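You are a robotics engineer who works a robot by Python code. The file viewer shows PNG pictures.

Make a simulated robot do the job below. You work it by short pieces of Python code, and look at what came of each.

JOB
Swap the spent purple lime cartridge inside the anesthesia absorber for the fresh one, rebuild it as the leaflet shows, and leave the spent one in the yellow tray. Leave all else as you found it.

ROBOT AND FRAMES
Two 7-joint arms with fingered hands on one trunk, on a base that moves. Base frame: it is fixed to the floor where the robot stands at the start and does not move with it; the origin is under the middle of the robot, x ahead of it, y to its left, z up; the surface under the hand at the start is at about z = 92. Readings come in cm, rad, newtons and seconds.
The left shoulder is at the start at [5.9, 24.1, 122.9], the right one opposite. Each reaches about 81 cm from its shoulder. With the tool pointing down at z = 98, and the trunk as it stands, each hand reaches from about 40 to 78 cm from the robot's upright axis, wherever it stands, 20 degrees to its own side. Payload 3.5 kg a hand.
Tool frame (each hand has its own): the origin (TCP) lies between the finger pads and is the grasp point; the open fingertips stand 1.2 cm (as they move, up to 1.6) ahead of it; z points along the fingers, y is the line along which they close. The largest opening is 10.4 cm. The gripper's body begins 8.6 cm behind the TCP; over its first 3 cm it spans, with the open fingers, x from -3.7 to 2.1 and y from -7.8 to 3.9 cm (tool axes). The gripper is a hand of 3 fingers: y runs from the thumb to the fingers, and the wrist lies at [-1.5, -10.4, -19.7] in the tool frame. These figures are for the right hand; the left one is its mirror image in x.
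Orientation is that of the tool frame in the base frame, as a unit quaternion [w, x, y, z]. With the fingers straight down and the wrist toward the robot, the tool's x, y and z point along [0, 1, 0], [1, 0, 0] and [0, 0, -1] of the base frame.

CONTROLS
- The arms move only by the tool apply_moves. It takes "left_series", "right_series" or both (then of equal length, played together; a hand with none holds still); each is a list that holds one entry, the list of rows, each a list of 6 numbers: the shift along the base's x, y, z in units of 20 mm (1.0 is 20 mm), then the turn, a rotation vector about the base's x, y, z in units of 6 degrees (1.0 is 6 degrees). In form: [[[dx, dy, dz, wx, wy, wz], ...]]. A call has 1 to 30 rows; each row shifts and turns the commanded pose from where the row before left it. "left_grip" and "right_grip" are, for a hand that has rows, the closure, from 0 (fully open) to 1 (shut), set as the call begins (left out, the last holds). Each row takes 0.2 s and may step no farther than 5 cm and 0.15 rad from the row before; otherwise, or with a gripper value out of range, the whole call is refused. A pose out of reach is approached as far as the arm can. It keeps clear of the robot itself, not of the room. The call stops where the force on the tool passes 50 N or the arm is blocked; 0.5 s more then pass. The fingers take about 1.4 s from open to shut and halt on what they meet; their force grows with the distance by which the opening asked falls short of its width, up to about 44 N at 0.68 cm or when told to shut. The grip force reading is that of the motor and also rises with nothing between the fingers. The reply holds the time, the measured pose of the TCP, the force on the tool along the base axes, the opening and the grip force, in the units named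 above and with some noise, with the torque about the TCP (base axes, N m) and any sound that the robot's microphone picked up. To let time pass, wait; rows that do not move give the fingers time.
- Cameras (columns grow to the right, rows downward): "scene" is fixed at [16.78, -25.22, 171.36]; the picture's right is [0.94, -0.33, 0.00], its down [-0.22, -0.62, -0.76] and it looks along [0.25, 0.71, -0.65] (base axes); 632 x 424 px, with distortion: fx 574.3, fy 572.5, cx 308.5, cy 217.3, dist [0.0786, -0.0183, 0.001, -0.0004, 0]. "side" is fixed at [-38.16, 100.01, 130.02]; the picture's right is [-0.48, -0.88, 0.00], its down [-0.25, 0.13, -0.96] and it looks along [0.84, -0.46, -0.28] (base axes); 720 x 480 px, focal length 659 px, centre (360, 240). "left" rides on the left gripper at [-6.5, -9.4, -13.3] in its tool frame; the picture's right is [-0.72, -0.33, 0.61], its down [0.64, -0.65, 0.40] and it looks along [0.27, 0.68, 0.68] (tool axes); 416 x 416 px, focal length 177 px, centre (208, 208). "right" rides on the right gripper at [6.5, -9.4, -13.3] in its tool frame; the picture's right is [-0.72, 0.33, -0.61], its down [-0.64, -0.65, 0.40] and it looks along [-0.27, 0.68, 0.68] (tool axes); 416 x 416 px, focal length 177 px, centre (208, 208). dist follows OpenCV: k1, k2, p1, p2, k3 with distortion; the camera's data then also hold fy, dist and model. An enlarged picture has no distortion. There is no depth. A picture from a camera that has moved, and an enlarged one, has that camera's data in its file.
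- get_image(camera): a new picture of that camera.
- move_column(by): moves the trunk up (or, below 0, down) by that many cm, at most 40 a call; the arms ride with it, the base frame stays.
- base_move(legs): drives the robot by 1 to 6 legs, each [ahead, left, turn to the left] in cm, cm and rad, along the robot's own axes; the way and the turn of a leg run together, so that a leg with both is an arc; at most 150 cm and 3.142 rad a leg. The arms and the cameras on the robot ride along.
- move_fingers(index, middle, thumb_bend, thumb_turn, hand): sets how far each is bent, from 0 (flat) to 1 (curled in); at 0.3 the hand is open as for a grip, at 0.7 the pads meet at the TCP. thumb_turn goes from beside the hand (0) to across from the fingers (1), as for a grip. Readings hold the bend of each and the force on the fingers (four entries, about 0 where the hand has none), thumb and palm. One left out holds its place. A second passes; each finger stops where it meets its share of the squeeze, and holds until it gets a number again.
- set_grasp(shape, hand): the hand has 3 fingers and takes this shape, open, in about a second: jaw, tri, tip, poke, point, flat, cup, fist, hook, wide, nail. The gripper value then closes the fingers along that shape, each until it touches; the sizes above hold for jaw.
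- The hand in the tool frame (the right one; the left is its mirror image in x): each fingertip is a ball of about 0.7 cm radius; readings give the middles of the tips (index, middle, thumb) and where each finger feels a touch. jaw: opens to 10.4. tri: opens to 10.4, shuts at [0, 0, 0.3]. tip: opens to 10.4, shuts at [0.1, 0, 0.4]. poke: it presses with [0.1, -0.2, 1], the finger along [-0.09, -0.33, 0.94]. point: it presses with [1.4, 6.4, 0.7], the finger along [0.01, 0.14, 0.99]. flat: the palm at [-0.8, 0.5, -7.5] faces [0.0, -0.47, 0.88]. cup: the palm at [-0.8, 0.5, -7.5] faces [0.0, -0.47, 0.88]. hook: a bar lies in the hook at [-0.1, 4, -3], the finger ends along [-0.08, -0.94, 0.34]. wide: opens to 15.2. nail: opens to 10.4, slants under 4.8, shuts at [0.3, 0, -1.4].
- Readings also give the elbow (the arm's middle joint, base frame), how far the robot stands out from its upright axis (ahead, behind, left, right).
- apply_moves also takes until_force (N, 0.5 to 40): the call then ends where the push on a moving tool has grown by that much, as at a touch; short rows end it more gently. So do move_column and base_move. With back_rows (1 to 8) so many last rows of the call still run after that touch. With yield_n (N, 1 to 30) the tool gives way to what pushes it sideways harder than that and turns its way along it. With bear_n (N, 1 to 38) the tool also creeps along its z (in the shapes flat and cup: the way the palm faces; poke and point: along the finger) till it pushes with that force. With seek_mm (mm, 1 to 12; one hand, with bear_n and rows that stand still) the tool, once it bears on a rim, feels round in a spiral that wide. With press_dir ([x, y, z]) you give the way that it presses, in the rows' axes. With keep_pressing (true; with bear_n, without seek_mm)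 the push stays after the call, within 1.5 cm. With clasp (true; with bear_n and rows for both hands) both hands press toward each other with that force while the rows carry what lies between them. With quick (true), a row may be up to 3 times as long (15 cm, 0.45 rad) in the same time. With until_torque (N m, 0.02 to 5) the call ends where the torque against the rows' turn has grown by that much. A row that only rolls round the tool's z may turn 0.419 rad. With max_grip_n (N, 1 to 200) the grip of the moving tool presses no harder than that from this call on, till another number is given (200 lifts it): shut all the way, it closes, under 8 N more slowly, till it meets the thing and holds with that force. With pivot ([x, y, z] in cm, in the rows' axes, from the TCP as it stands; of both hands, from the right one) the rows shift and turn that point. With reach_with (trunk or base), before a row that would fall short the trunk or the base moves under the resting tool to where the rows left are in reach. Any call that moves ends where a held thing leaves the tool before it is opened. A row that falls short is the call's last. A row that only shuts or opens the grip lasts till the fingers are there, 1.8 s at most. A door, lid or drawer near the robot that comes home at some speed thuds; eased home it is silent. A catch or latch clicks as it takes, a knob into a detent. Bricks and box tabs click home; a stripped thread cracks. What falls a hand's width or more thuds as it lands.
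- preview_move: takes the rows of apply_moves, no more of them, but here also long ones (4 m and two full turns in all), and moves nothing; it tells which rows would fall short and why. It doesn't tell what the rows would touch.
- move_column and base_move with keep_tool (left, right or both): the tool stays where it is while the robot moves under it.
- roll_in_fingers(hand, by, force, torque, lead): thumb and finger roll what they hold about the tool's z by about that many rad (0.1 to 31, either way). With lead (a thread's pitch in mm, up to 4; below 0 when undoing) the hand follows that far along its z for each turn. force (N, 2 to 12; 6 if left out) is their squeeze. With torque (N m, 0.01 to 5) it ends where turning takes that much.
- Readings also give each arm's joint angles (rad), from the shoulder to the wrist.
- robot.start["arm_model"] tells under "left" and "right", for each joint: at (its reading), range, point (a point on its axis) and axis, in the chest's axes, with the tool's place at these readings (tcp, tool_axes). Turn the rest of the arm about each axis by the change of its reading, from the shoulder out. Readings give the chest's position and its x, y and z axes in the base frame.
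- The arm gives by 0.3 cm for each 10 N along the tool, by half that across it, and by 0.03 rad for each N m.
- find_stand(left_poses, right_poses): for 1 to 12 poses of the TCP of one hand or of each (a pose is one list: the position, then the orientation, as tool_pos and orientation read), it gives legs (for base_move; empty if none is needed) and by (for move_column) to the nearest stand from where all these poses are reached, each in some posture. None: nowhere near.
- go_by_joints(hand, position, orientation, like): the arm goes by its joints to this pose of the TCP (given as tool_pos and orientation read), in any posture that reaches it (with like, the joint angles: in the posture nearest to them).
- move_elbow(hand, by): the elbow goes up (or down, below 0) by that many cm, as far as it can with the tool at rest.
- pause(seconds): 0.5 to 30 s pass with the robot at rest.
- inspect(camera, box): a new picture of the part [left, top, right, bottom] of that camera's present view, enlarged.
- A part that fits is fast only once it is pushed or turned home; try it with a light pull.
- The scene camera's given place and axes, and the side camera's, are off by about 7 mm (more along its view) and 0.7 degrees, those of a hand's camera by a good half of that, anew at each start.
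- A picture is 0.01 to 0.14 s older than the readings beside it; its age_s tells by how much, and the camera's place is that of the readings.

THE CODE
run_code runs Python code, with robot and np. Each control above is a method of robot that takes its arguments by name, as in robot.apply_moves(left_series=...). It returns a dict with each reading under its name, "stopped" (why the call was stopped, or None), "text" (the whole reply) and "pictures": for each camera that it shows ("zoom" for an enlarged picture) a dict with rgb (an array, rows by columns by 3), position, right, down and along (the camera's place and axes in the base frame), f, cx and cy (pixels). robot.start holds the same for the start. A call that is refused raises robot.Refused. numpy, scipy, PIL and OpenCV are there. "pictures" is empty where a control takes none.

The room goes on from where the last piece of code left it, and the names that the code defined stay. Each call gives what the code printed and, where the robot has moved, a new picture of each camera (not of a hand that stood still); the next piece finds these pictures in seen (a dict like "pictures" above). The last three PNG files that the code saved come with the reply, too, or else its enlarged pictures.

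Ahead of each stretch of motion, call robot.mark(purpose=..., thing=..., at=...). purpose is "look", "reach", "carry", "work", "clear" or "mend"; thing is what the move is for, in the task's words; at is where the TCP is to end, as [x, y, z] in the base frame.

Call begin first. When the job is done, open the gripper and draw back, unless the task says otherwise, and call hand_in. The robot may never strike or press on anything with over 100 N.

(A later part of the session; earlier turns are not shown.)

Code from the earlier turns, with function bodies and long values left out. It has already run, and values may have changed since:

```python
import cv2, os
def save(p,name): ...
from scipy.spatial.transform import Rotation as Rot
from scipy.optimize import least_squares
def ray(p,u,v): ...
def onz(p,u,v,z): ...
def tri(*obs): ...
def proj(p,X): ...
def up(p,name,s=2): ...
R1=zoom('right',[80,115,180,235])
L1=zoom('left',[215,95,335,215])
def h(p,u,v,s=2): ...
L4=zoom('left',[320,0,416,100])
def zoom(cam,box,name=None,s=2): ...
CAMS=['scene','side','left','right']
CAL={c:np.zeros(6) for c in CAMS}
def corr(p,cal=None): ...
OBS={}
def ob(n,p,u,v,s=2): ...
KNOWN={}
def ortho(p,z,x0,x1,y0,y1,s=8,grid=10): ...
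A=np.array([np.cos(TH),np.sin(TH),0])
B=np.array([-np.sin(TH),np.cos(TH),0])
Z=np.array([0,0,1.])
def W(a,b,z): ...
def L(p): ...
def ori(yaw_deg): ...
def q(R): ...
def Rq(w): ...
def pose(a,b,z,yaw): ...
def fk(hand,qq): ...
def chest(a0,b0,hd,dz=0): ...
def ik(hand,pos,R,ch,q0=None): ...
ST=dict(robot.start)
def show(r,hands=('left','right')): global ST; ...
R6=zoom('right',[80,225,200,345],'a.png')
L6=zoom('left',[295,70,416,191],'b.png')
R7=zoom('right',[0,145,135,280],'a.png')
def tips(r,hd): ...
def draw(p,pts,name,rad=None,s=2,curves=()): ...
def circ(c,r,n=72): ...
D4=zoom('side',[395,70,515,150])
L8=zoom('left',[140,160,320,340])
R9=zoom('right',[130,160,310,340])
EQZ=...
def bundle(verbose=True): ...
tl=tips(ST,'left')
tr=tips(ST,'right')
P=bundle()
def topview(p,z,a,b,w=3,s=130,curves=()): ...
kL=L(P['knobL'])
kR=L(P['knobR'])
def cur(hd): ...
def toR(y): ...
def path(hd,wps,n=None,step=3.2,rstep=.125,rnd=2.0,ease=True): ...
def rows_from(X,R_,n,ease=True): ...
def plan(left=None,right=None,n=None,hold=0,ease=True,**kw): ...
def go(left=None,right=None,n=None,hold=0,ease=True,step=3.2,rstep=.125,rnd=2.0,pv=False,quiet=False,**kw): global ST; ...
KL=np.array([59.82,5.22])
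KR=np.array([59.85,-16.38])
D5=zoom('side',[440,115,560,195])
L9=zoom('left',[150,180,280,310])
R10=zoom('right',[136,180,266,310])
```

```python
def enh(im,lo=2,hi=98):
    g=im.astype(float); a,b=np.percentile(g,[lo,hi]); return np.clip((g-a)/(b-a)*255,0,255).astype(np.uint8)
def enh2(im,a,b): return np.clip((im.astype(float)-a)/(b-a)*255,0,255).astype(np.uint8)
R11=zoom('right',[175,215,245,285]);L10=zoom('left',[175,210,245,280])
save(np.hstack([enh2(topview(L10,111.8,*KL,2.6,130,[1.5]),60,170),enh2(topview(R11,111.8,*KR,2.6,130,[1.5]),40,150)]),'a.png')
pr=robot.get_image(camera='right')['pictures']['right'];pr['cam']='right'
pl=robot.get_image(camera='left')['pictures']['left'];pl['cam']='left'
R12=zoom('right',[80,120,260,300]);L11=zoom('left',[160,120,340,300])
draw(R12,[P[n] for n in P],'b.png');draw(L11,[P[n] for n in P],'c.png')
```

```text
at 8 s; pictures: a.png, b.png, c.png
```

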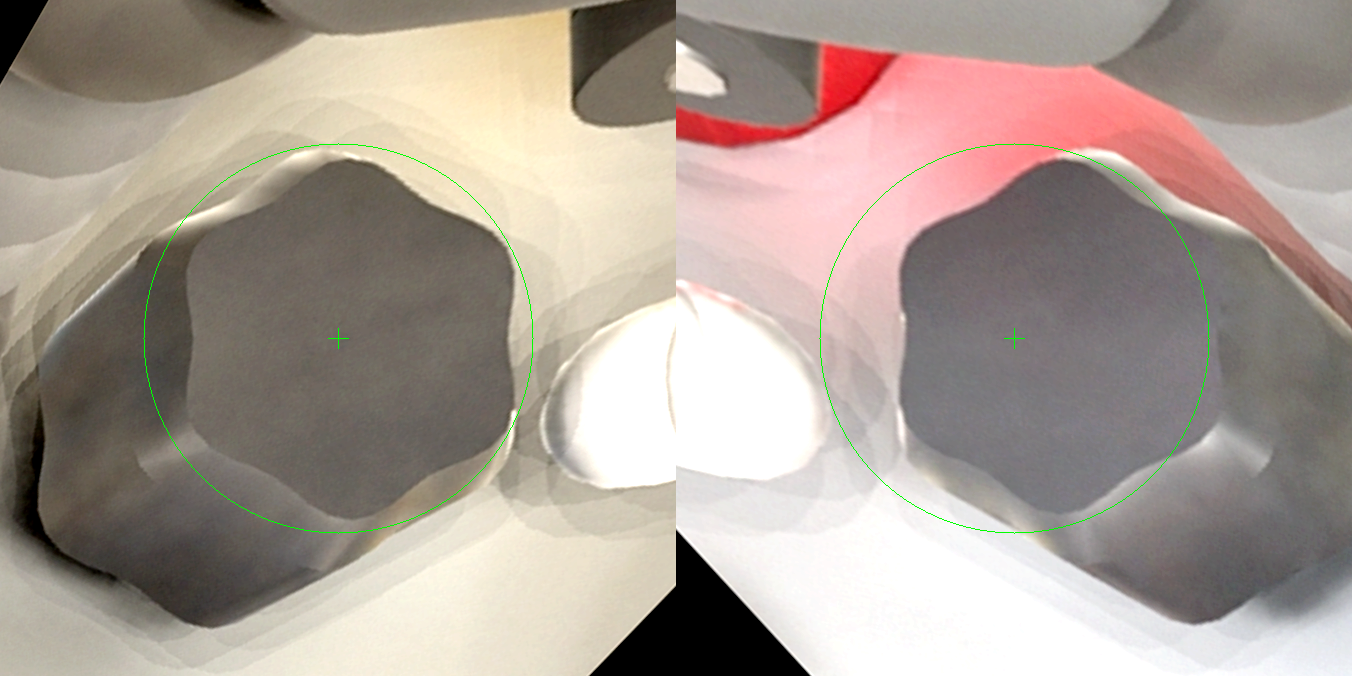

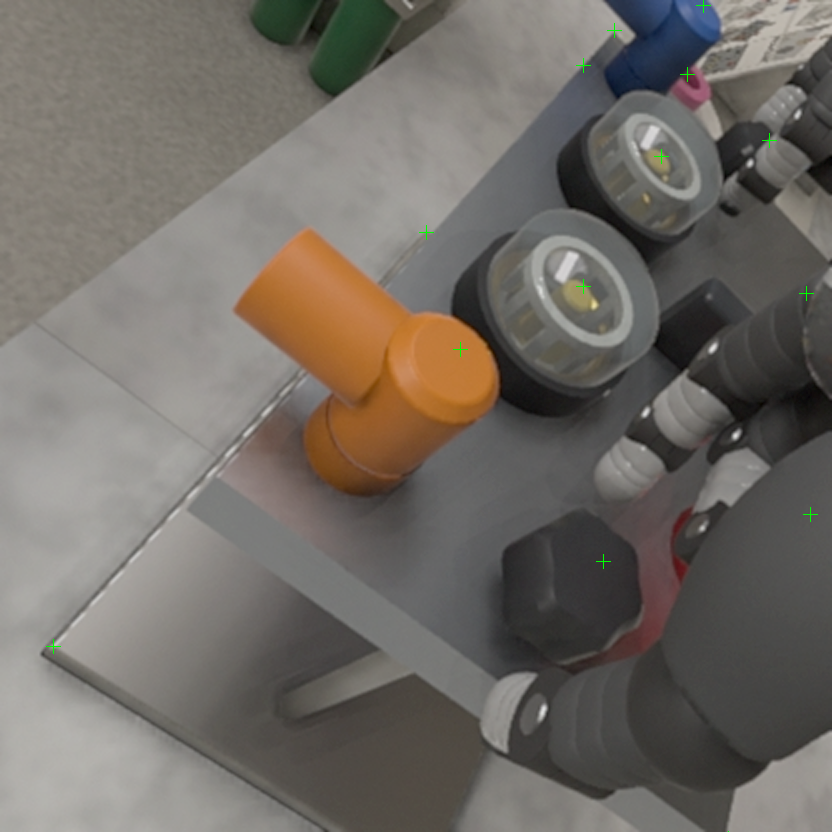

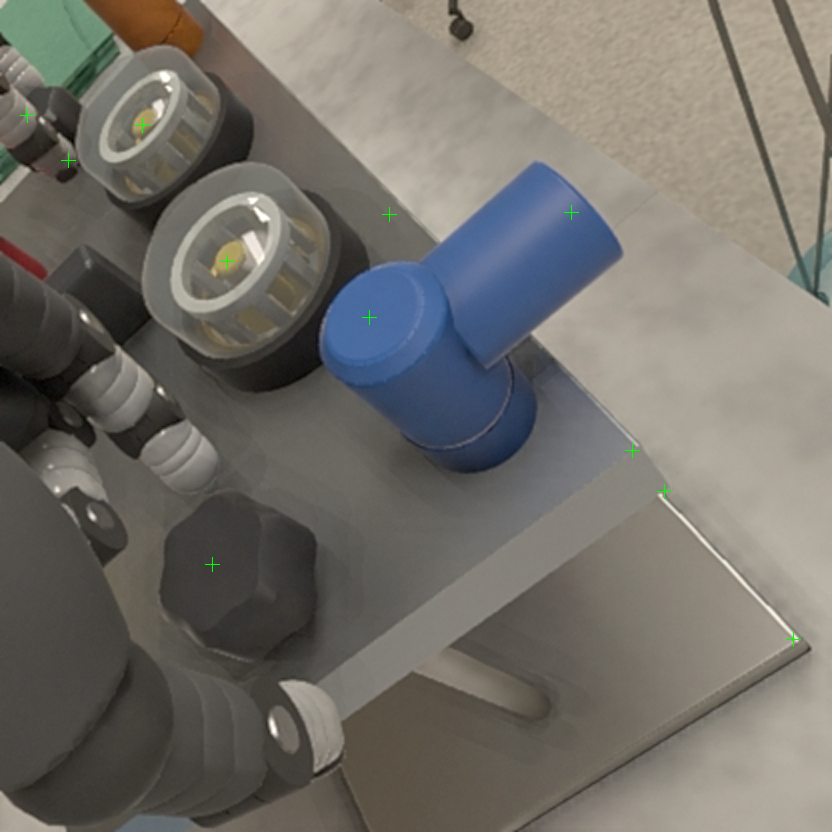

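```python
def obtop(n,p,a,b,z):
    uv=proj(corr(p),W(a,b,z))[0]; OBS.setdefault(n,[]).append((p,uv[0],uv[1]))
obtop('knobL',L10,KL[0]-0/130,KL[1]-11/130,111.8)
obtop('knobR',R11,KR[0]-0/130,KR[1]-48/130,111.8)
OBS['knobR'][0]=h(R1,627,452)
uv=proj(corr(R1),W(kR[0]+.03,kR[1]+0.0,kR[2]))[0]; 
ob('valveR',R12,578,296);ob('valveL',R12,658,162);ob('orange',R12,449,360);ob('bNR',R12,47,648)
ob('valveL',L11,230,258);ob('valveR',L11,145,124);ob('blue',L11,374,317);ob('hNL',L11,637,445);ob('bNL',L11,804,641)
P=bundle()
```

```text
scene [-0.    0.62 -0.01] [-0.47 -0.36  0.13]
side [ 0.25 -0.43 -0.65] [-0.37 -0.4   0.1 ]
left [0.26 0.02 0.79] [-0.12 -0.2  -0.1 ]
right [-0.29 -0.38 -1.05] [-0.2  -0.15  0.16]
red [ 64.75 -11.67 112.77] [0.12 0.08 0.09 0.09] 
valveR [ 56.38  -9.7  111.54] [0.05 0.02 0.05 0.   0.03 0.07 0.07] 
valveL [ 56.37  -1.7  111.53] [0.03 0.02 0.04 0.03 0.06 0.09] 
knobR [ 59.97 -16.57 111.73] [0.3  0.05 0.04 0.05 0.02] 
knobL [ 59.84   5.22 111.7 ] [0.12 0.02 0.03 0.06 0.09] 
hFL [ 67.5    7.32 109.11] [0.03 0.07 0.05 0.08 0.14 0.04] 
hNL [ 52.44   7.28 109.15] [0.04 0.05 0.   0.05] 
hNLb [ 52.44   7.33 107.  ] [0.03 0.01 0.03] 
hFR [ 67.57 -18.74 109.12] [0.08 0.04 0.06] 
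bNL [51.97  7.68 93.  ] [0.14 0.04 0.04 0.13] 
bNR [ 52.11 -19.15  92.98] [0.04 0.07 0.02] 
gauge [ 64.14   0.33 114.06] [0.02 0.06 0.05 0.07 0.06] 
blue [ 54.26   4.71 113.51] [0.04 0.06 0.03 0.02] 
bluemouth [ 50.69   4.72 112.21] [0.02 0.03] 
orange [ 54.39 -16.14 113.5 ] [0.15 0.01 0.04 0.07] 
fresh [ 57.77  27.52 101.22] [0.01 0.02 0.05 0.08] 
trayFL [ 95.86 -41.68  93.43] [0.03 0.02 0.04] 
trayFR [ 95.88 -56.12  93.43] [0.08 0.08] 
stripNR [ 68.7  -53.39  92.  ] [0.08 0.05] 
hFLb [ 67.35   7.47 107.  ] [0.01 0.01] 
li [ 61.17  21.45 117.7 ] [0.01 0.15] [-0.05  0.13  0.02]
lm [ 61.06  23.19 117.63] [0.04 0.12] [-0.01  0.12  0.  ]
lt [ 49.53  20.52 117.81] [0.03] [ 0.01  0.01 -0.06]
ri [ 70.01 -11.94 121.27] [0.09] [ 0.01 -0.07  0.03]
rm [ 70.34 -13.61 121.12] [0.06] [-0.01 -0.05  0.01]
at 8 s; pictures: none, as the robot has not moved
```

```python
KL=np.array([59.85,5.2]);KR=np.array([59.96,-16.58])
robot.mark(purpose='work',thing='right black knob (undo it)',at=list(map(float,W(*KR,111.25))))
r=go(left=[(*KL,111.25,-90)],right=[(*KR,111.25,90)],n=1,hold=4,left_grip=1,right_grip=1,max_grip_n=7)
print(r['text'])
r=robot.roll_in_fingers(hand='right',by=-3.14,force=9,lead=-1.5)
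show(r,['right'])
R13=zoom('right',[150,190,260,300],'a.png')
```

```text
t 9.3 stopped: None
left L [ 59.81   5.14 111.23] yaw -90.1 z [-0.003, -0.004, -1.0] F [-0.81 -0.43 -0.2 ] M [0.   0.   0.03] gap 2.73 gf 7.3 ff [5.8, 0.0, 0.0, 0.0, 4.9, 0.1]
   tips [[0.06, 2.11, 0.39], [0.91, -0.33, -4.88], [0.0, -2.12, 0.32]] q [1.34, 0.63, -0.74, 1.53, 1.77, -1.75, -0.8]
right L [ 59.9  -16.49 111.22] yaw 90.0 z [-0.002, -0.002, -1.0] F [-1.84  0.51 -0.6 ] M [-0.    0.02  0.01] gap 2.72 gf 7.3 ff [5.9, 0.0, 0.0, 0.0, 4.5, 0.0]
   tips [[0.02, 2.25, 0.36], [-0.88, -0.29, -4.95], [0.04, -2.13, 0.28]] q [1.41, 0.46, -0.92, 1.74, 1.57, -1.49, -0.26]
  | left joints allow a turn about the tool's z of: [1.92, -4.014] / right joints allow a turn about the tool's z of: [3.665, -2.443]
clock: 9.3
left_tool_pos: [53.79, 26.66, 111.23]
left_orientation: [0.002, 0.983, 0.185, -0.001]
left_force: [-0.6, -0.7, -0.2]
left_mean force: [-0.04, -0.5, 0.19]
left_moment: [0.0, 0.0, 0.03]
left_finger_gap: 2.73
left_grip_force: 7.3
left_shape: tip
left_bend: [0.59, 0.94, 0.6, 1.0]
left_finger forces: [5.8, 0.0, 0.0, 0.0, 4.9, 0.1]
left_fingertips: [[0.06, 2.11, 0.39], [0.91, -0.33, -4.88], [0.0, -2.12, 0.32]]
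left_touch: [[0.08, 1.59, 0.4], -, [0.07, -1.6, 0.28]]
left_joint angles: [1.335, 0.634, -0.735, 1.532, 1.766, -1.754, -0.803]
left_elbow: [27.16, 38.69, 116.29]
right_tool_pos: [61.78, 6.56, 111.22]
right_orientation: [-0.001, -0.186, 0.983, -0.001]
right_force: [-1.9, -0.2, -0.6]
right_mean force: [-0.67, 0.07, -0.02]
right_moment: [-0.01, 0.02, 0.01]
right_finger_gap: 2.72
right_grip_force: 7.3
right_shape: tip
right_bend: [0.58, 0.94, 0.6, 1.0]
right_finger forces: [5.9, 0.0, 0.0, 0.0, 4.5, 0.0]
right_fingertips: [[0.02, 2.25, 0.36], [-0.88, -0.29, -4.95], [0.04, -2.13, 0.28]]
right_touch: [[0.0, 1.68, 0.41], -, [0.0, -1.44, 0.37]]
right_joint angles: [1.407, 0.464, -0.925, 1.744, 1.573, -1.494, -0.257]
right_elbow: [65.98, -26.5, 117.04]
left joints allow a turn about the tool's z of: [1.92, -4.014]
right joints allow a turn about the tool's z of: [3.665, -2.443]
trunk travel left (down, up): [-32.5, 42.9]
robot x, y, heading: [19.67, -11.3, 0.494]
stands out: [56.1, 24.0, 48.1, 42.9]
chest position: [23.23, -9.58, 123.1]
chest axes: [[0.8751, 0.4718, -0.108], [-0.4746, 0.8802, -0.0001], [0.095, 0.0513, 0.9942]]
t 33.2 stopped: None
right L [ 60.04 -16.47 111.3 ] yaw 89.8 z [-0.004, -0.001, -1.0] F [ 0.49 -0.41  0.2 ] M [0.   0.   0.01] gap 3.78 gf 0.1 ff [0.1, 0.0, 0.0, 0.0, 0.1, 0.1]
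   tips [[0.0, 2.64, 0.42], [-0.84, -0.41, -4.81], [-0.06, -2.61, 0.36]] q [1.86, 0.6, -1.54, 1.74, 1.94, -1.06, -0.34]
  | fingers rolled: -3.142 / strokes: 3
at 33 s; pictures: scene, right, left, side, a.png
```

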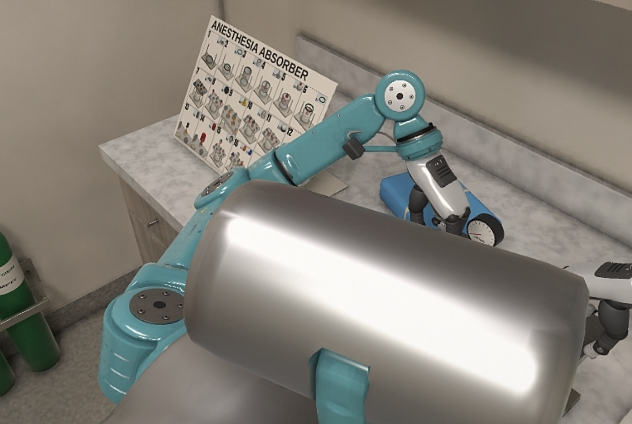

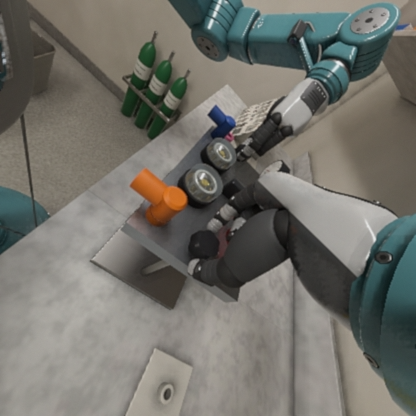

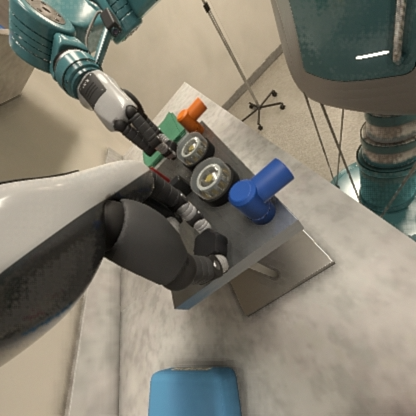

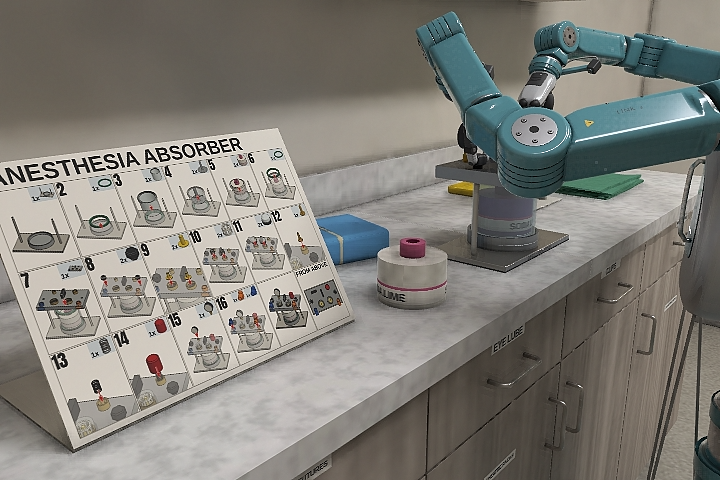

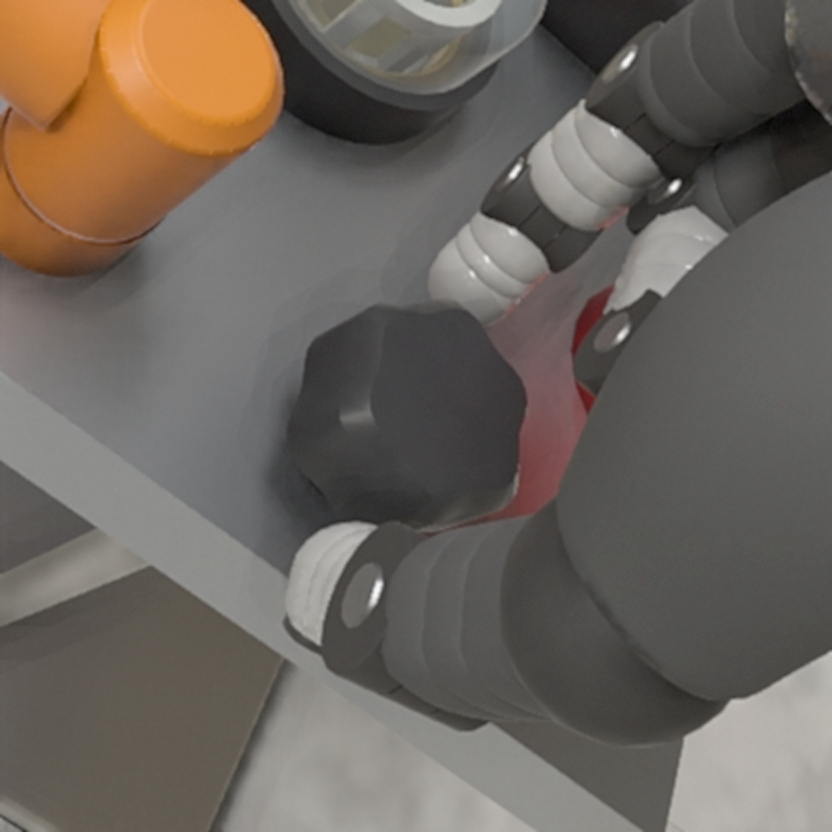

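```python
print(r['text'])
R14=zoom('right',[175,215,245,285])
save(np.hstack([enh2(topview(p,111.73,*KR,2.6,130,[1.4]),40,150) for p in (R11,R14)]),'a.png')
L12=zoom('left',[150,105,220,175],'b.png')
```

```text
clock: 33.2
left_tool_pos: [53.74, 26.66, 111.32]
left_orientation: [0.002, 0.983, 0.185, -0.002]
left_force: [-0.2, -1.1, -0.1]
left_mean force: [-0.69, -0.9, 0.12]
left_moment: [0.0, -0.01, 0.01]
left_finger_gap: 2.6
left_grip_force: 6.9
left_shape: tip
left_bend: [0.6, 1.0, 0.6, 1.0]
left_finger forces: [7.3, 0.0, 0.0, 0.0, 6.0, 0.0]
left_fingertips: [[-0.12, 1.95, 0.39], [0.87, -0.3, -5.92], [-0.03, -2.19, 0.31]]
left_touch: [[-0.08, 1.46, 0.42], -, [0.11, -1.53, 0.21]]
left_joint angles: [1.332, 0.634, -0.735, 1.538, 1.765, -1.751, -0.801]
left_elbow: [27.34, 38.74, 116.33]
right_tool_pos: [61.9, 6.63, 111.3]
right_orientation: [-0.002, -0.184, 0.983, -0.001]
right_force: [0.6, -0.2, 0.2]
right_mean force: [-0.06, 0.07, -0.23]
right_moment: [0.0, 0.0, 0.01]
right_finger_gap: 3.78
right_grip_force: 0.1
right_shape: tip
right_bend: [0.55, 0.93, 0.55, 1.0]
right_finger forces: [0.1, 0.0, 0.0, 0.0, 0.1, 0.1]
right_fingertips: [[0.0, 2.64, 0.42], [-0.84, -0.41, -4.81], [-0.06, -2.61, 0.36]]
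right_joint angles: [1.857, 0.6, -1.543, 1.74, 1.944, -1.059, -0.337]
right_elbow: [66.15, -30.44, 128.03]
trunk travel left (down, up): [-32.6, 42.8]
robot x, y, heading: [19.67, -11.3, 0.494]
stands out: [56.0, 24.0, 48.1, 44.9]
chest position: [23.3, -9.63, 123.16]
chest axes: [[0.8752, 0.4718, -0.1071], [-0.4745, 0.8803, 0.0002], [0.0944, 0.0507, 0.9942]]
fingers rolled: -3.142
strokes: 3
at 33 s; pictures: a.png, b.png
```

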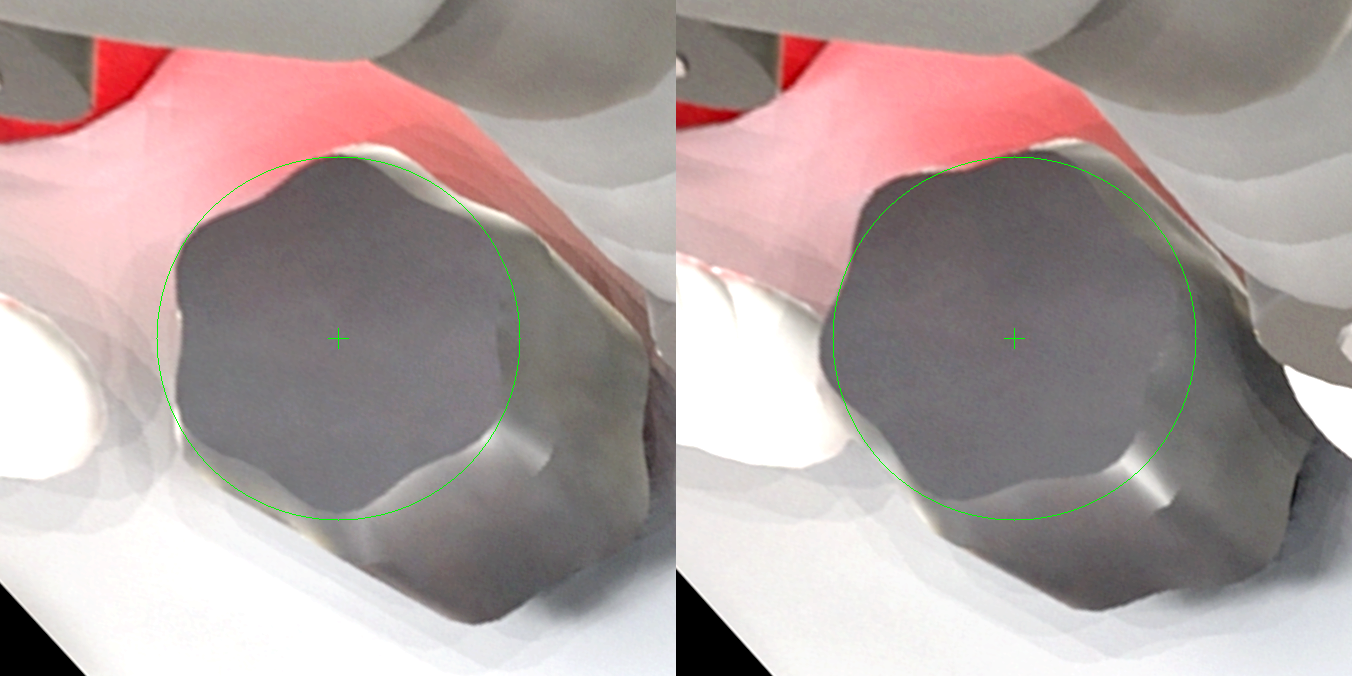

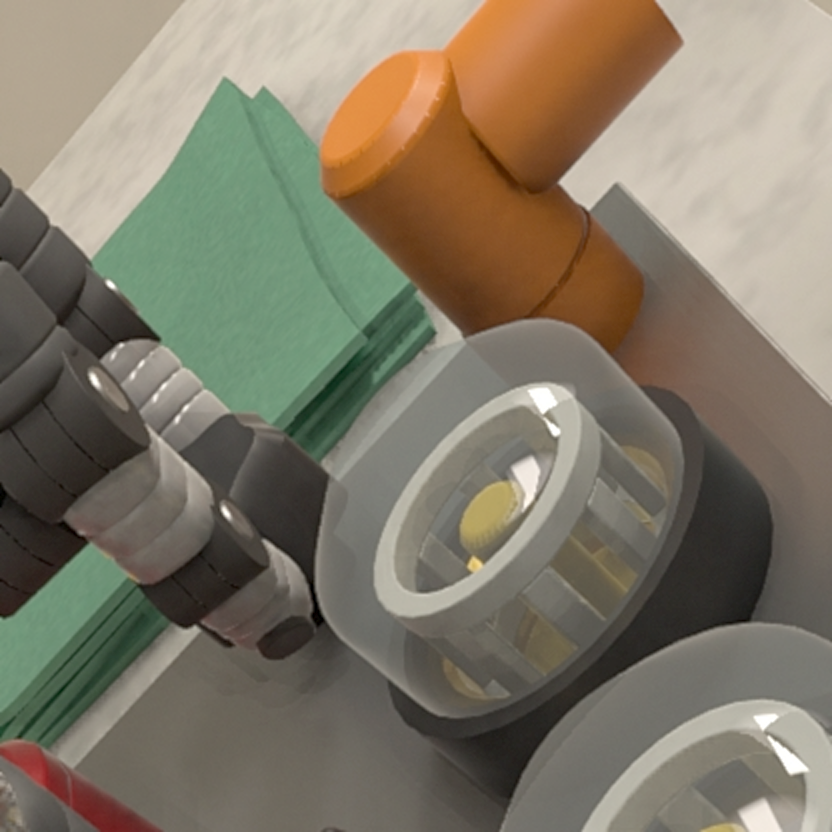

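```python
import time
t0=time.time()
r=robot.roll_in_fingers(hand='right',by=-12.6,force=9,lead=-3)
show(r,['right']); print(time.time()-t0)
R15=zoom('right',[150,190,260,300],'a.png')
R16=zoom('right',[175,215,245,285])
save(np.hstack([enh2(topview(p,z_,*KR,2.6,130,[1.4]),40,150) for p,z_ in ((R11,111.73),(R16,111.73+.75))]),'b.png')
```

```text
t 100.6 stopped: None
right L [ 59.97 -16.43 112.06] yaw 91.3 z [0.001, 0.008, -1.0] F [-0.07 -0.19  0.  ] M [ 0.03 -0.01  0.01] gap 3.83 gf 0.0 ff [0.0, 0.1, 0.0, 0.1, 0.1, 0.0]
   tips [[0.07, 2.62, 0.35], [-0.9, -0.43, -4.73], [0.05, -2.75, 0.26]] q [1.84, 0.6, -1.5, 1.73, 1.95, -1.09, -0.37]
  | fingers rolled: -12.601 / strokes: 6
279.9036920070648
at 101 s; pictures: scene, right, side, a.png, b.png
```

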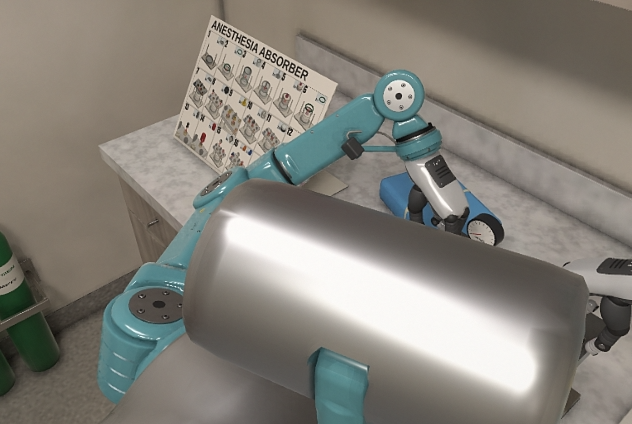

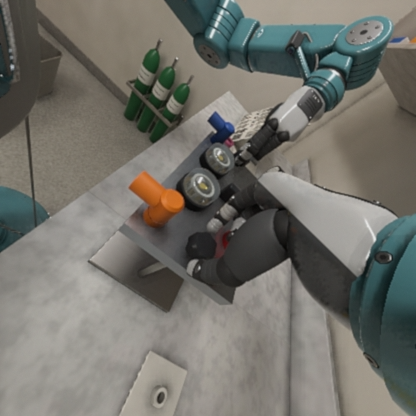

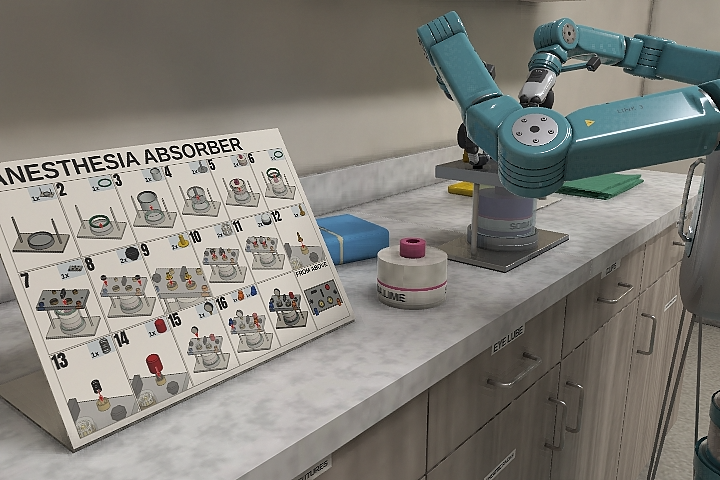

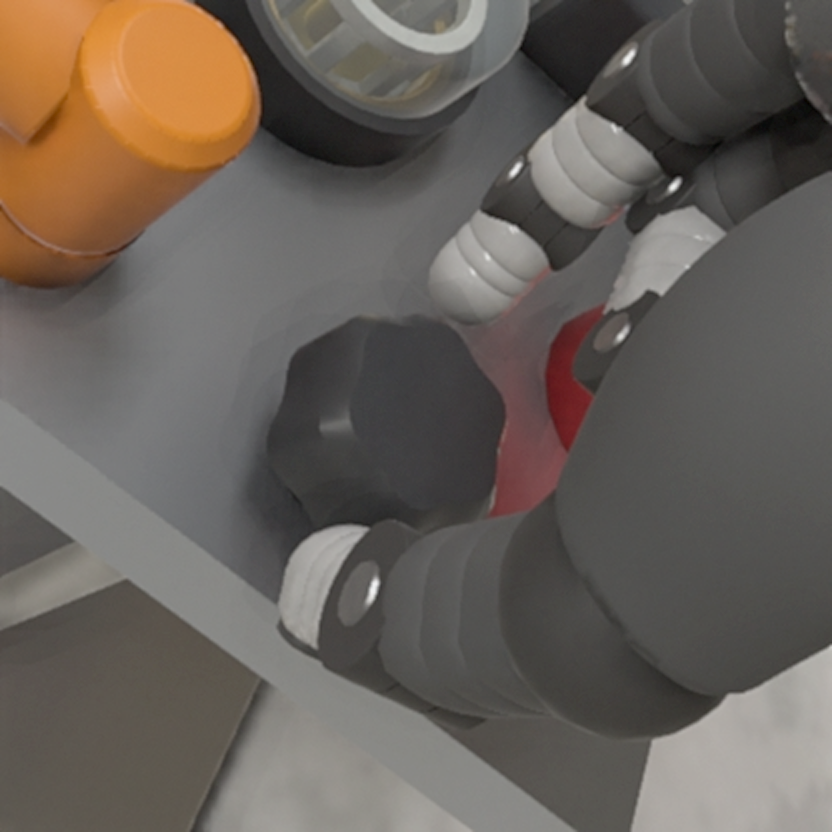

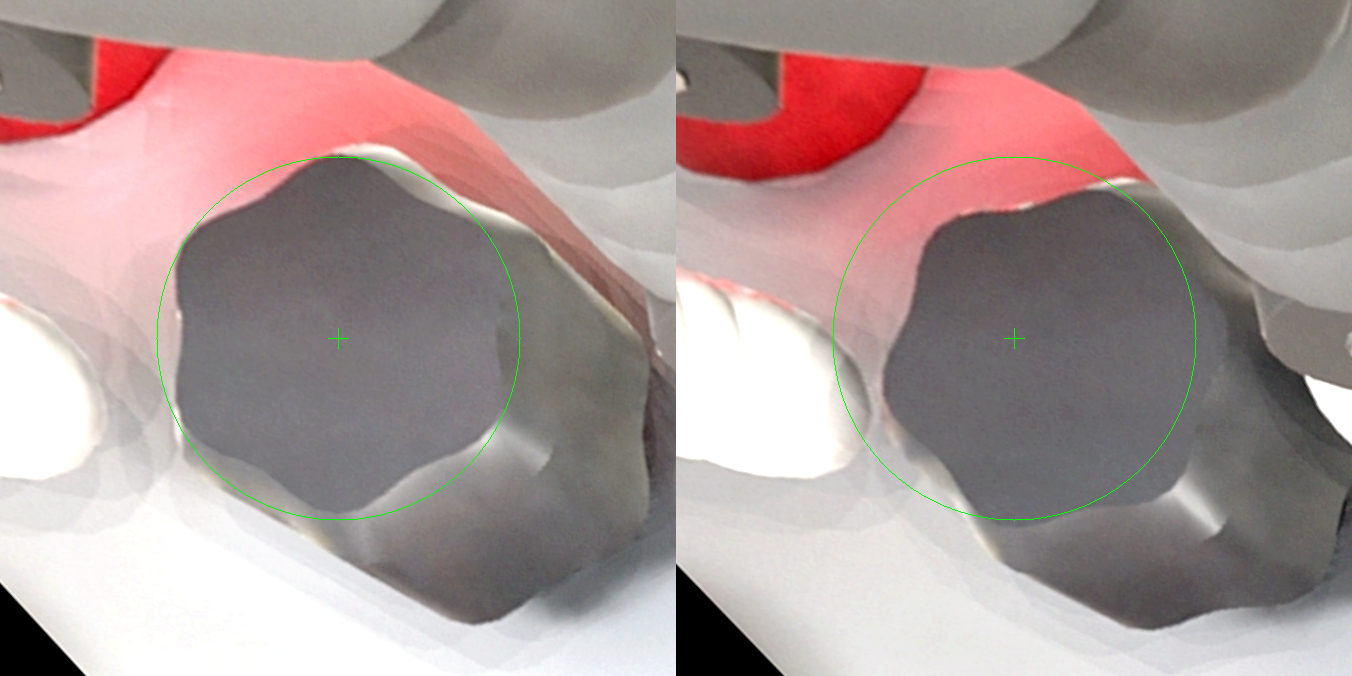

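```python
def tool_plane(p,u,v,hd,x,s=2):
    o,d=ray(corr(p),(u+.5)/s-.5,(v+.5)/s-.5); R=Rq(ST[hd+'_orientation']); t=np.array(ST[hd+'_tool_pos'])
    o=R.inv().apply(o-t); d=R.inv().apply(d); return o+d*(x-o[0])/d[0]
print('thumb IP',tool_plane(R15,362,595,'right',.85))
print('idx DIP',tool_plane(R15,513,174,'right',.8),'PIP',tool_plane(R15,627,60,'right',.9))
print('mid DIP',tool_plane(R15,613,333,'right',-.2),'PIP',tool_plane(R15,668,188,'right',-.2))
L13=zoom('left',[70,50,200,180],'a.png')
R17=zoom('right',[200,60,330,190],'b.png')
D6=zoom('side',[440,115,560,195],'c.png')
```

```text
thumb IP [ 0.85 -3.87 -1.89]
idx DIP [ 0.8   3.21 -1.16] PIP [ 0.9   4.29 -3.26]
mid DIP [-0.2   0.05 -3.34] PIP [-0.2   2.51 -3.54]
at 101 s; pictures: a.png, b.png, c.png
```

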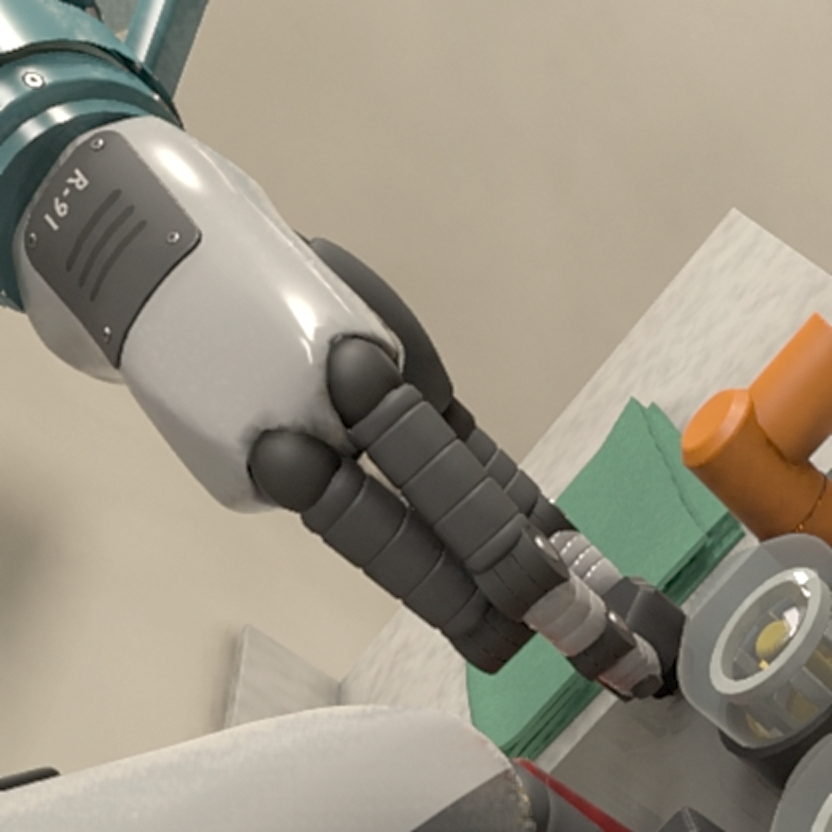

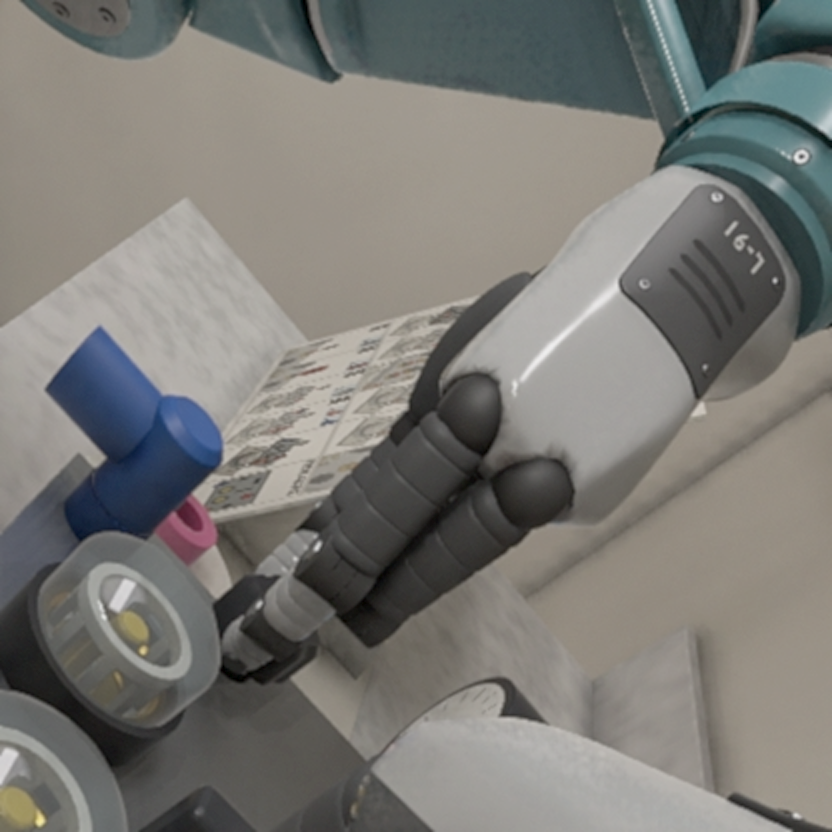

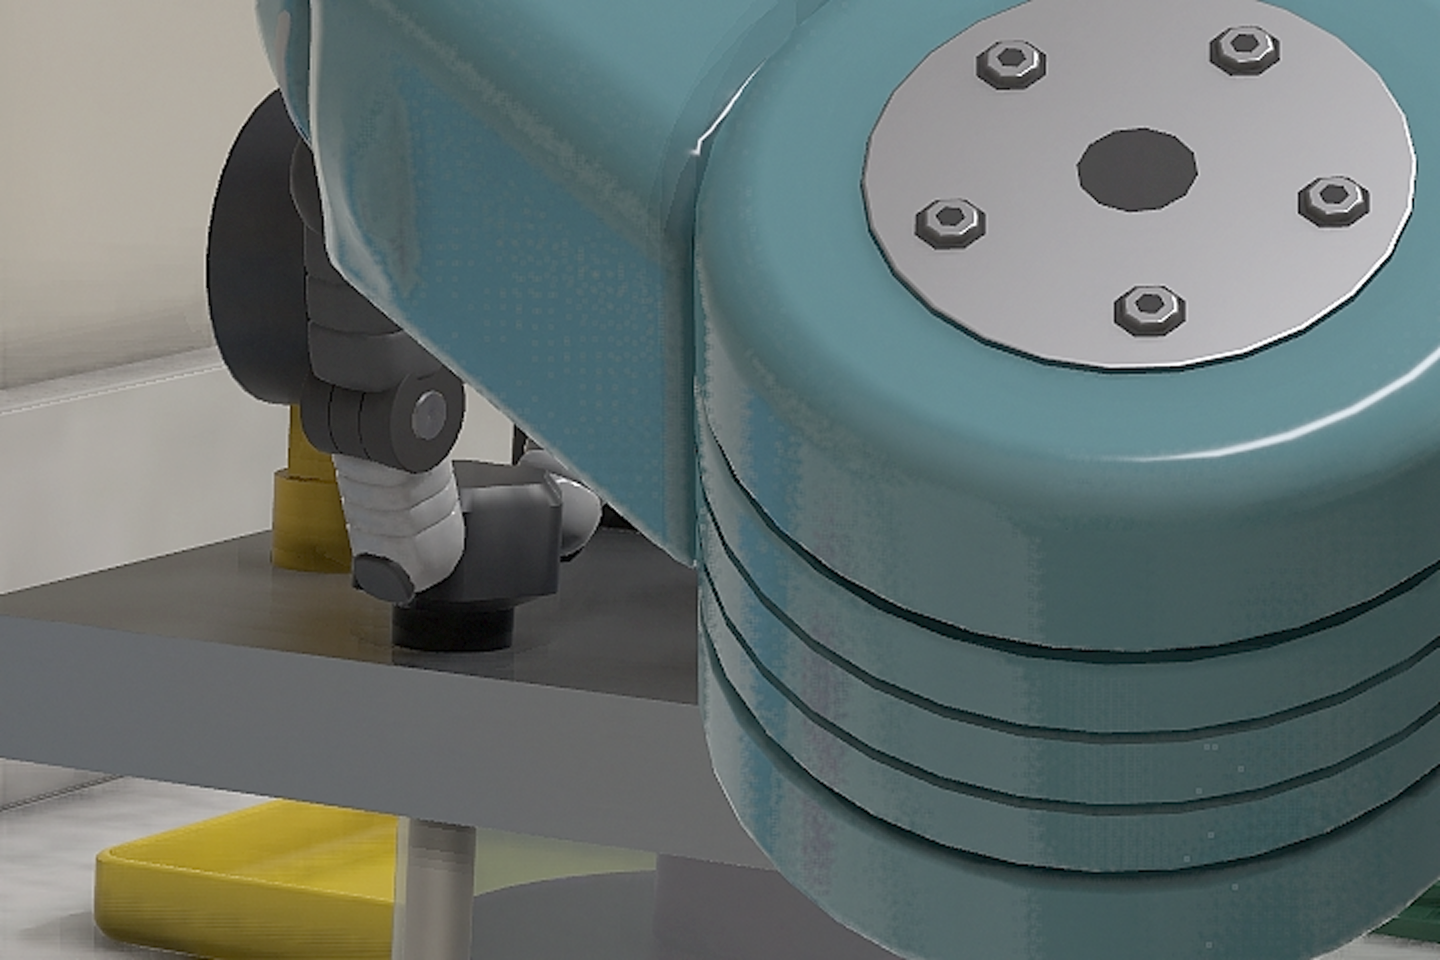

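```python
def sd_cyl(X,c,r_,z0,z1):
    dr=np.hypot(X[:,0]-c[0],X[:,1]-c[1])-r_; dz=np.maximum(z0-X[:,2],X[:,2]-z1)
    return np.minimum(np.maximum(dr,dz),0)+np.hypot(np.maximum(dr,0),np.maximum(dz,0))
def sd_gauge(X):
    Y=np.stack([X[:,1],X[:,2],X[:,0]],1); return sd_cyl(Y,(0.33,114.06),2.65,64.05,66.2)
OBST={'gauge':sd_gauge,'blue':lambda X:sd_cyl(X,(54.26,4.71),1.3,109,113.5),'orange':lambda X:sd_cyl(X,(54.39,-16.14),1.3,109,113.5),
 'vL':lambda X:sd_cyl(X,(56.37,-1.7),2.9,109,112.8),'vR':lambda X:sd_cyl(X,(56.38,-9.7),2.9,109,112.8),'red':lambda X:sd_cyl(X,(64.75,-11.67),1.7,109,112.8)}
def fingers(gap):
    e=(gap-3.8)/2
    ch=[[(0,2.62+e,.35,.7),(.1,3.3+.9*e,-1.2,.85),(.2,4.35+.6*e,-3.4,.95),(.6,2.7,-8.3,1.)],[(-1,.3,-3.3,.85),(-1.2,2.8,-3.5,.95),(-1.7,2.7,-8.3,1.)],[(0,-2.7-e,.3,.8),(0,-3.9-.8*e,-1.9,.95),(0,-4.3-.4*e,-5.7,1.2)]]
    return np.vstack([np.linspace(c[i],c[i+1],8) for c in ch for i in range(len(c)-1)])
def clear(hd,pos,yaw,gap):
    F=fingers(gap); X=F[:,:3]*[(1 if hd=='right' else -1),1,1]
    X=toR(yaw).apply(X); X=np.stack([X@A,X@B,X[:,2]],1)+pos
    d={k:(f(X)-F[:,3]).min() for k,f in OBST.items()}; k=min(d,key=d.get); return k,round(float(d[k]),2)
print('right',[(y,)+clear('right',np.array([*KR,111.65]),y,3.8) for y in range(0,200,15)])
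print('left',[(y,)+clear('left',np.array([*KL,111.35]),y,3.8) for y in range(0,-200,-15)])
ch=(np.array(ST['chest position']),np.array(ST['chest axes']).T)
for hd,K,ys in (('right',KR,(10,30,90,135,150,170)),('left',KL,(-30,-90,-150,-170))):
    for y in ys:
        qq,e1,e2,mg,el=ik(hd,W(*K,111.5),ori(y),ch,ST[hd+'_joint angles']); print(hd,y,qq,'%.2f %.2f %.2f'%(e1,e2,mg),el)
```

```text
right [(0, 'orange', -0.52), (15, 'orange', 0.06), (30, 'orange', 0.99), (45, 'red', 0.82), (60, 'red', 1.09), (75, 'red', 1.73), (90, 'vR', 1.1), (105, 'vR', 0.64), (120, 'vR', 0.57), (135, 'vR', 0.88), (150, 'orange', 0.44), (165, 'orange', -0.18), (180, 'orange', -0.22), (195, 'orange', 0.36)]
left [(0, 'blue', -0.49), (-15, 'gauge', 0.02), (-30, 'gauge', -0.42), (-45, 'gauge', 0.32), (-60, 'gauge', 0.88), (-75, 'gauge', 1.31), (-90, 'vL', 0.93), (-105, 'vL', 0.47), (-120, 'vL', 0.41), (-135, 'vL', 0.77), (-150, 'blue', 0.34), (-165, 'blue', -0.3), (-180, 'blue', -0.31), (-195, 'gauge', 0.21)]
right 10 [ 2.06  0.43 -1.69  2.05  1.25 -1.45  1.6 ] 0.00 0.00 0.47 [ 50.62 -47.76 133.54]
right 30 [ 1.9   0.55 -1.53  2.06  1.22 -1.35  1.17] 0.00 0.00 0.45 [ 50.94 -51.01 129.17]
right 90 [ 1.64  0.57 -1.25  1.75  1.77 -1.25 -0.28] 0.00 0.00 0.76 [ 51.31 -51.76 122.94]
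right 135 [ 1.74  0.36 -1.39  1.31  2.19 -1.57 -1.22] 0.00 0.00 0.44 [ 52.88 -45.45 125.43]
right 150 [ 1.82  0.27 -1.53  1.16  2.32 -1.68 -1.52] 0.00 0.00 0.32 [ 52.94 -42.56 127.51]
right 170 [ 1.95  0.11 -1.8   0.98  2.5  -1.82 -1.94] 0.00 0.00 0.19 [ 52.23 -38.1  130.58]
left -30 [ 1.62  0.95 -1.22  2.03  1.41 -1.27  0.44] 0.00 0.00 0.49 [ 34.08  31.99 123.03]
left -90 [ 1.64  0.79 -1.25  1.54  2.05 -1.47 -0.9 ] 0.00 0.00 0.54 [ 38.02  28.85 123.23]
left -150 [ 2.03  0.39 -2.    1.05  2.55 -1.85 -2.1 ] 0.00 0.00 0.16 [ 43.48  18.99 132.1 ]
left -170 [ 2.14  0.22 -2.3   0.99  2.66 -1.92 -2.53] 0.00 0.00 0.09 [ 44.12  14.47 134.8 ]
at 101 s; pictures: none, as the robot has not moved
```

```python
def yawof(hd):
    y=Rq(ST[hd+'_orientation']).apply([0,1,0]); return np.degrees(np.arctan2(y@B,y@A))
def rollrows(dyaw,dpos,n,lead0=1,tail=2,drot=None):
    w=np.ones(n); w[0]=w[-1]=.5; w/=w.sum()
    rows=[[0.]*6 for _ in range(lead0)]
    for k in w:
        rows.append([float(x) for x in np.concatenate([W(*dpos)*k/2,[0,0,dyaw*k/6]])])
    return rows+[[0.]*6 for _ in range(tail)]
PITCH=.135
KN={'right':dict(c=KR,z=111.6,lo=30,hi=150,turns=2.45,free=False,grip=False),'left':dict(c=KL,z=111.3,lo=-142,hi=-52,turns=0,free=False,grip=True)}
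def stroke(hands,n=9,pull=.18,gn=11):
    kw={}
    for hd in hands:
        k=KN[hd]; p=L(ST[hd+'_tool_pos']); y=yawof(hd)
        if k['grip']:
            dy=k['hi']-y; dz=PITCH*dy/360
            kw[hd+'_series']=[rollrows(dy,(0,0,dz+pull),n)]; kw[hd+'_grip']=1
            k['turns']+=dy/360; k['z']+=dz
        else:
            d=np.array([*k['c'],k['z']])-p
            if k.get('pulled'): d=np.array([0,0,-pull])+k.get('fix',0)
            kw[hd+'_series']=[rollrows(k['lo']-y,d,n)]; kw[hd+'_grip']=.63
    r=robot.apply_moves(max_grip_n=gn,**kw)
    global ST; ST=r
    for hd in hands:
        k=KN[hd]; p=L(r[hd+'_tool_pos'])
        print(hd,'turn' if k['grip'] else 'back','n=%.2f'%k['turns'],p,'yaw %.1f'%yawof(hd),'Fm',L(r.get(hd+'_mean force',r[hd+'_force'])),'Mz %.2f'%r[hd+'_moment'][2],'gap',r[hd+'_finger_gap'],'gf',r[hd+'_grip_force'],'t',r['clock'],r['stopped'] or '')
        if k['grip']: k['pulled']=True
        else: k['fix']=np.array([*k['c'],k['z']])-p
        k['grip']=not k['grip']
    ex=[l for l in r['text'].split('\n') if not l.startswith(('left','right','clock','trunk travel','robot x','stands out','chest '))]
    if ex: print('  |',ex)
    return r
robot.mark(purpose='work',thing='both black knobs (unscrew)',at=list(map(float,W(*KR,111.6))))
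import copy
bak=copy.deepcopy(KN)
try:
    r=stroke(['left','right'],n=6)
    r=stroke(['left','right'],n=9)
except robot.Refused as e:
    print('refused',e); KN=bak
D7=zoom('side',[440,115,560,195],'c.png')
```

```text
Traceback (most recent call last):
  File "code28", line 25
SyntaxError: name 'ST' is used prior to global declaration
at 101 s; pictures: none, as the robot has not moved
```

```python
def yawof(hd):
    y=Rq(ST[hd+'_orientation']).apply([0,1,0]); return np.degrees(np.arctan2(y@B,y@A))
def rollrows(dyaw,dpos,n,lead0=1,tail=2):
    w=np.ones(n); w[0]=w[-1]=.5; w/=w.sum()
    rows=[[0.]*6 for _ in range(lead0)]
    for k in w:
        rows.append([float(x) for x in np.concatenate([W(*dpos)*k/2,[0,0,dyaw*k/6]])])
    return rows+[[0.]*6 for _ in range(tail)]
PITCH=.135
KN={'right':dict(c=KR,z=111.6,lo=30,hi=150,turns=2.45,free=False,grip=False),'left':dict(c=KL,z=111.3,lo=-142,hi=-52,turns=0,free=False,grip=True)}
def stroke(hands,n=9,pull=.18,gn=11):
    global ST
    kw={}; upd={}
    for hd in hands:
        k=KN[hd]; p=L(ST[hd+'_tool_pos']); y=yawof(hd)
        if k['grip']:
            dy=k['hi']-y; dz=PITCH*dy/360
            kw[hd+'_series']=[rollrows(dy,(0,0,dz+pull),n)]; kw[hd+'_grip']=1
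            upd[hd]=(dy/360,dz)
        else:
            d=np.array([*k['c'],k['z']])-p
            if k.get('pulled'): d=np.array([0,0,-pull])+k.get('fix',0)
            kw[hd+'_series']=[rollrows(k['lo']-y,d,n)]; kw[hd+'_grip']=.63
    r=robot.apply_moves(max_grip_n=gn,**kw)
    ST=r
    for hd in hands:
        k=KN[hd]; p=L(r[hd+'_tool_pos'])
        if hd in upd: k['turns']+=upd[hd][0]; k['z']+=upd[hd][1]
        print(hd,'turn' if k['grip'] else 'back','n=%.2f'%k['turns'],p,'yaw %.1f'%yawof(hd),'Fm',L(r.get(hd+'_mean force',r[hd+'_force'])),'Mz %.2f'%r[hd+'_moment'][2],'gap',r[hd+'_finger_gap'],'gf',r[hd+'_grip_force'],'t',r['clock'],r['stopped'] or '')
        if k['grip']: k['pulled']=True
        else: k['fix']=np.array([*k['c'],k['z']])-p
        k['grip']=not k['grip']
    ex=[l for l in r['text'].split('\n') if not l.startswith(('left','right','clock','trunk travel','robot x','stands out','chest '))]
    if ex: print('  |',ex)
    return r
robot.mark(purpose='work',thing='both black knobs (unscrew)',at=list(map(float,W(*KR,111.6))))
try:
    r=stroke(['left','right'],n=6)
    r=stroke(['left','right'],n=9)
except robot.Refused as e:
    print('refused',e)
D7=zoom('side',[440,115,560,195],'c.png')
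```

```text
left turn n=0.11 [ 59.6    5.02 111.47] yaw -51.9 Fm [ 0.3  -4.32 -1.81] Mz -0.05 gap 2.4 gf 11.3 t 102.9 
right back n=2.45 [ 60.2  -16.66 111.45] yaw 30.1 Fm [ 0.21 -0.3  -0.06] Mz -0.03 gap 3.83 gf 0.1 t 102.9 
left back n=0.11 [ 59.52   5.03 111.36] yaw -142.1 Fm [ 0.   -0.05 -0.05] Mz -0.01 gap 3.67 gf 0.1 t 107.9 
right turn n=2.78 [ 60.04 -16.36 111.56] yaw 149.8 Fm [ 1.85  2.14 -0.63] Mz -0.05 gap 2.6 gf 11.3 t 107.9
at 108 s; pictures: scene, right, left, side, c.png
```

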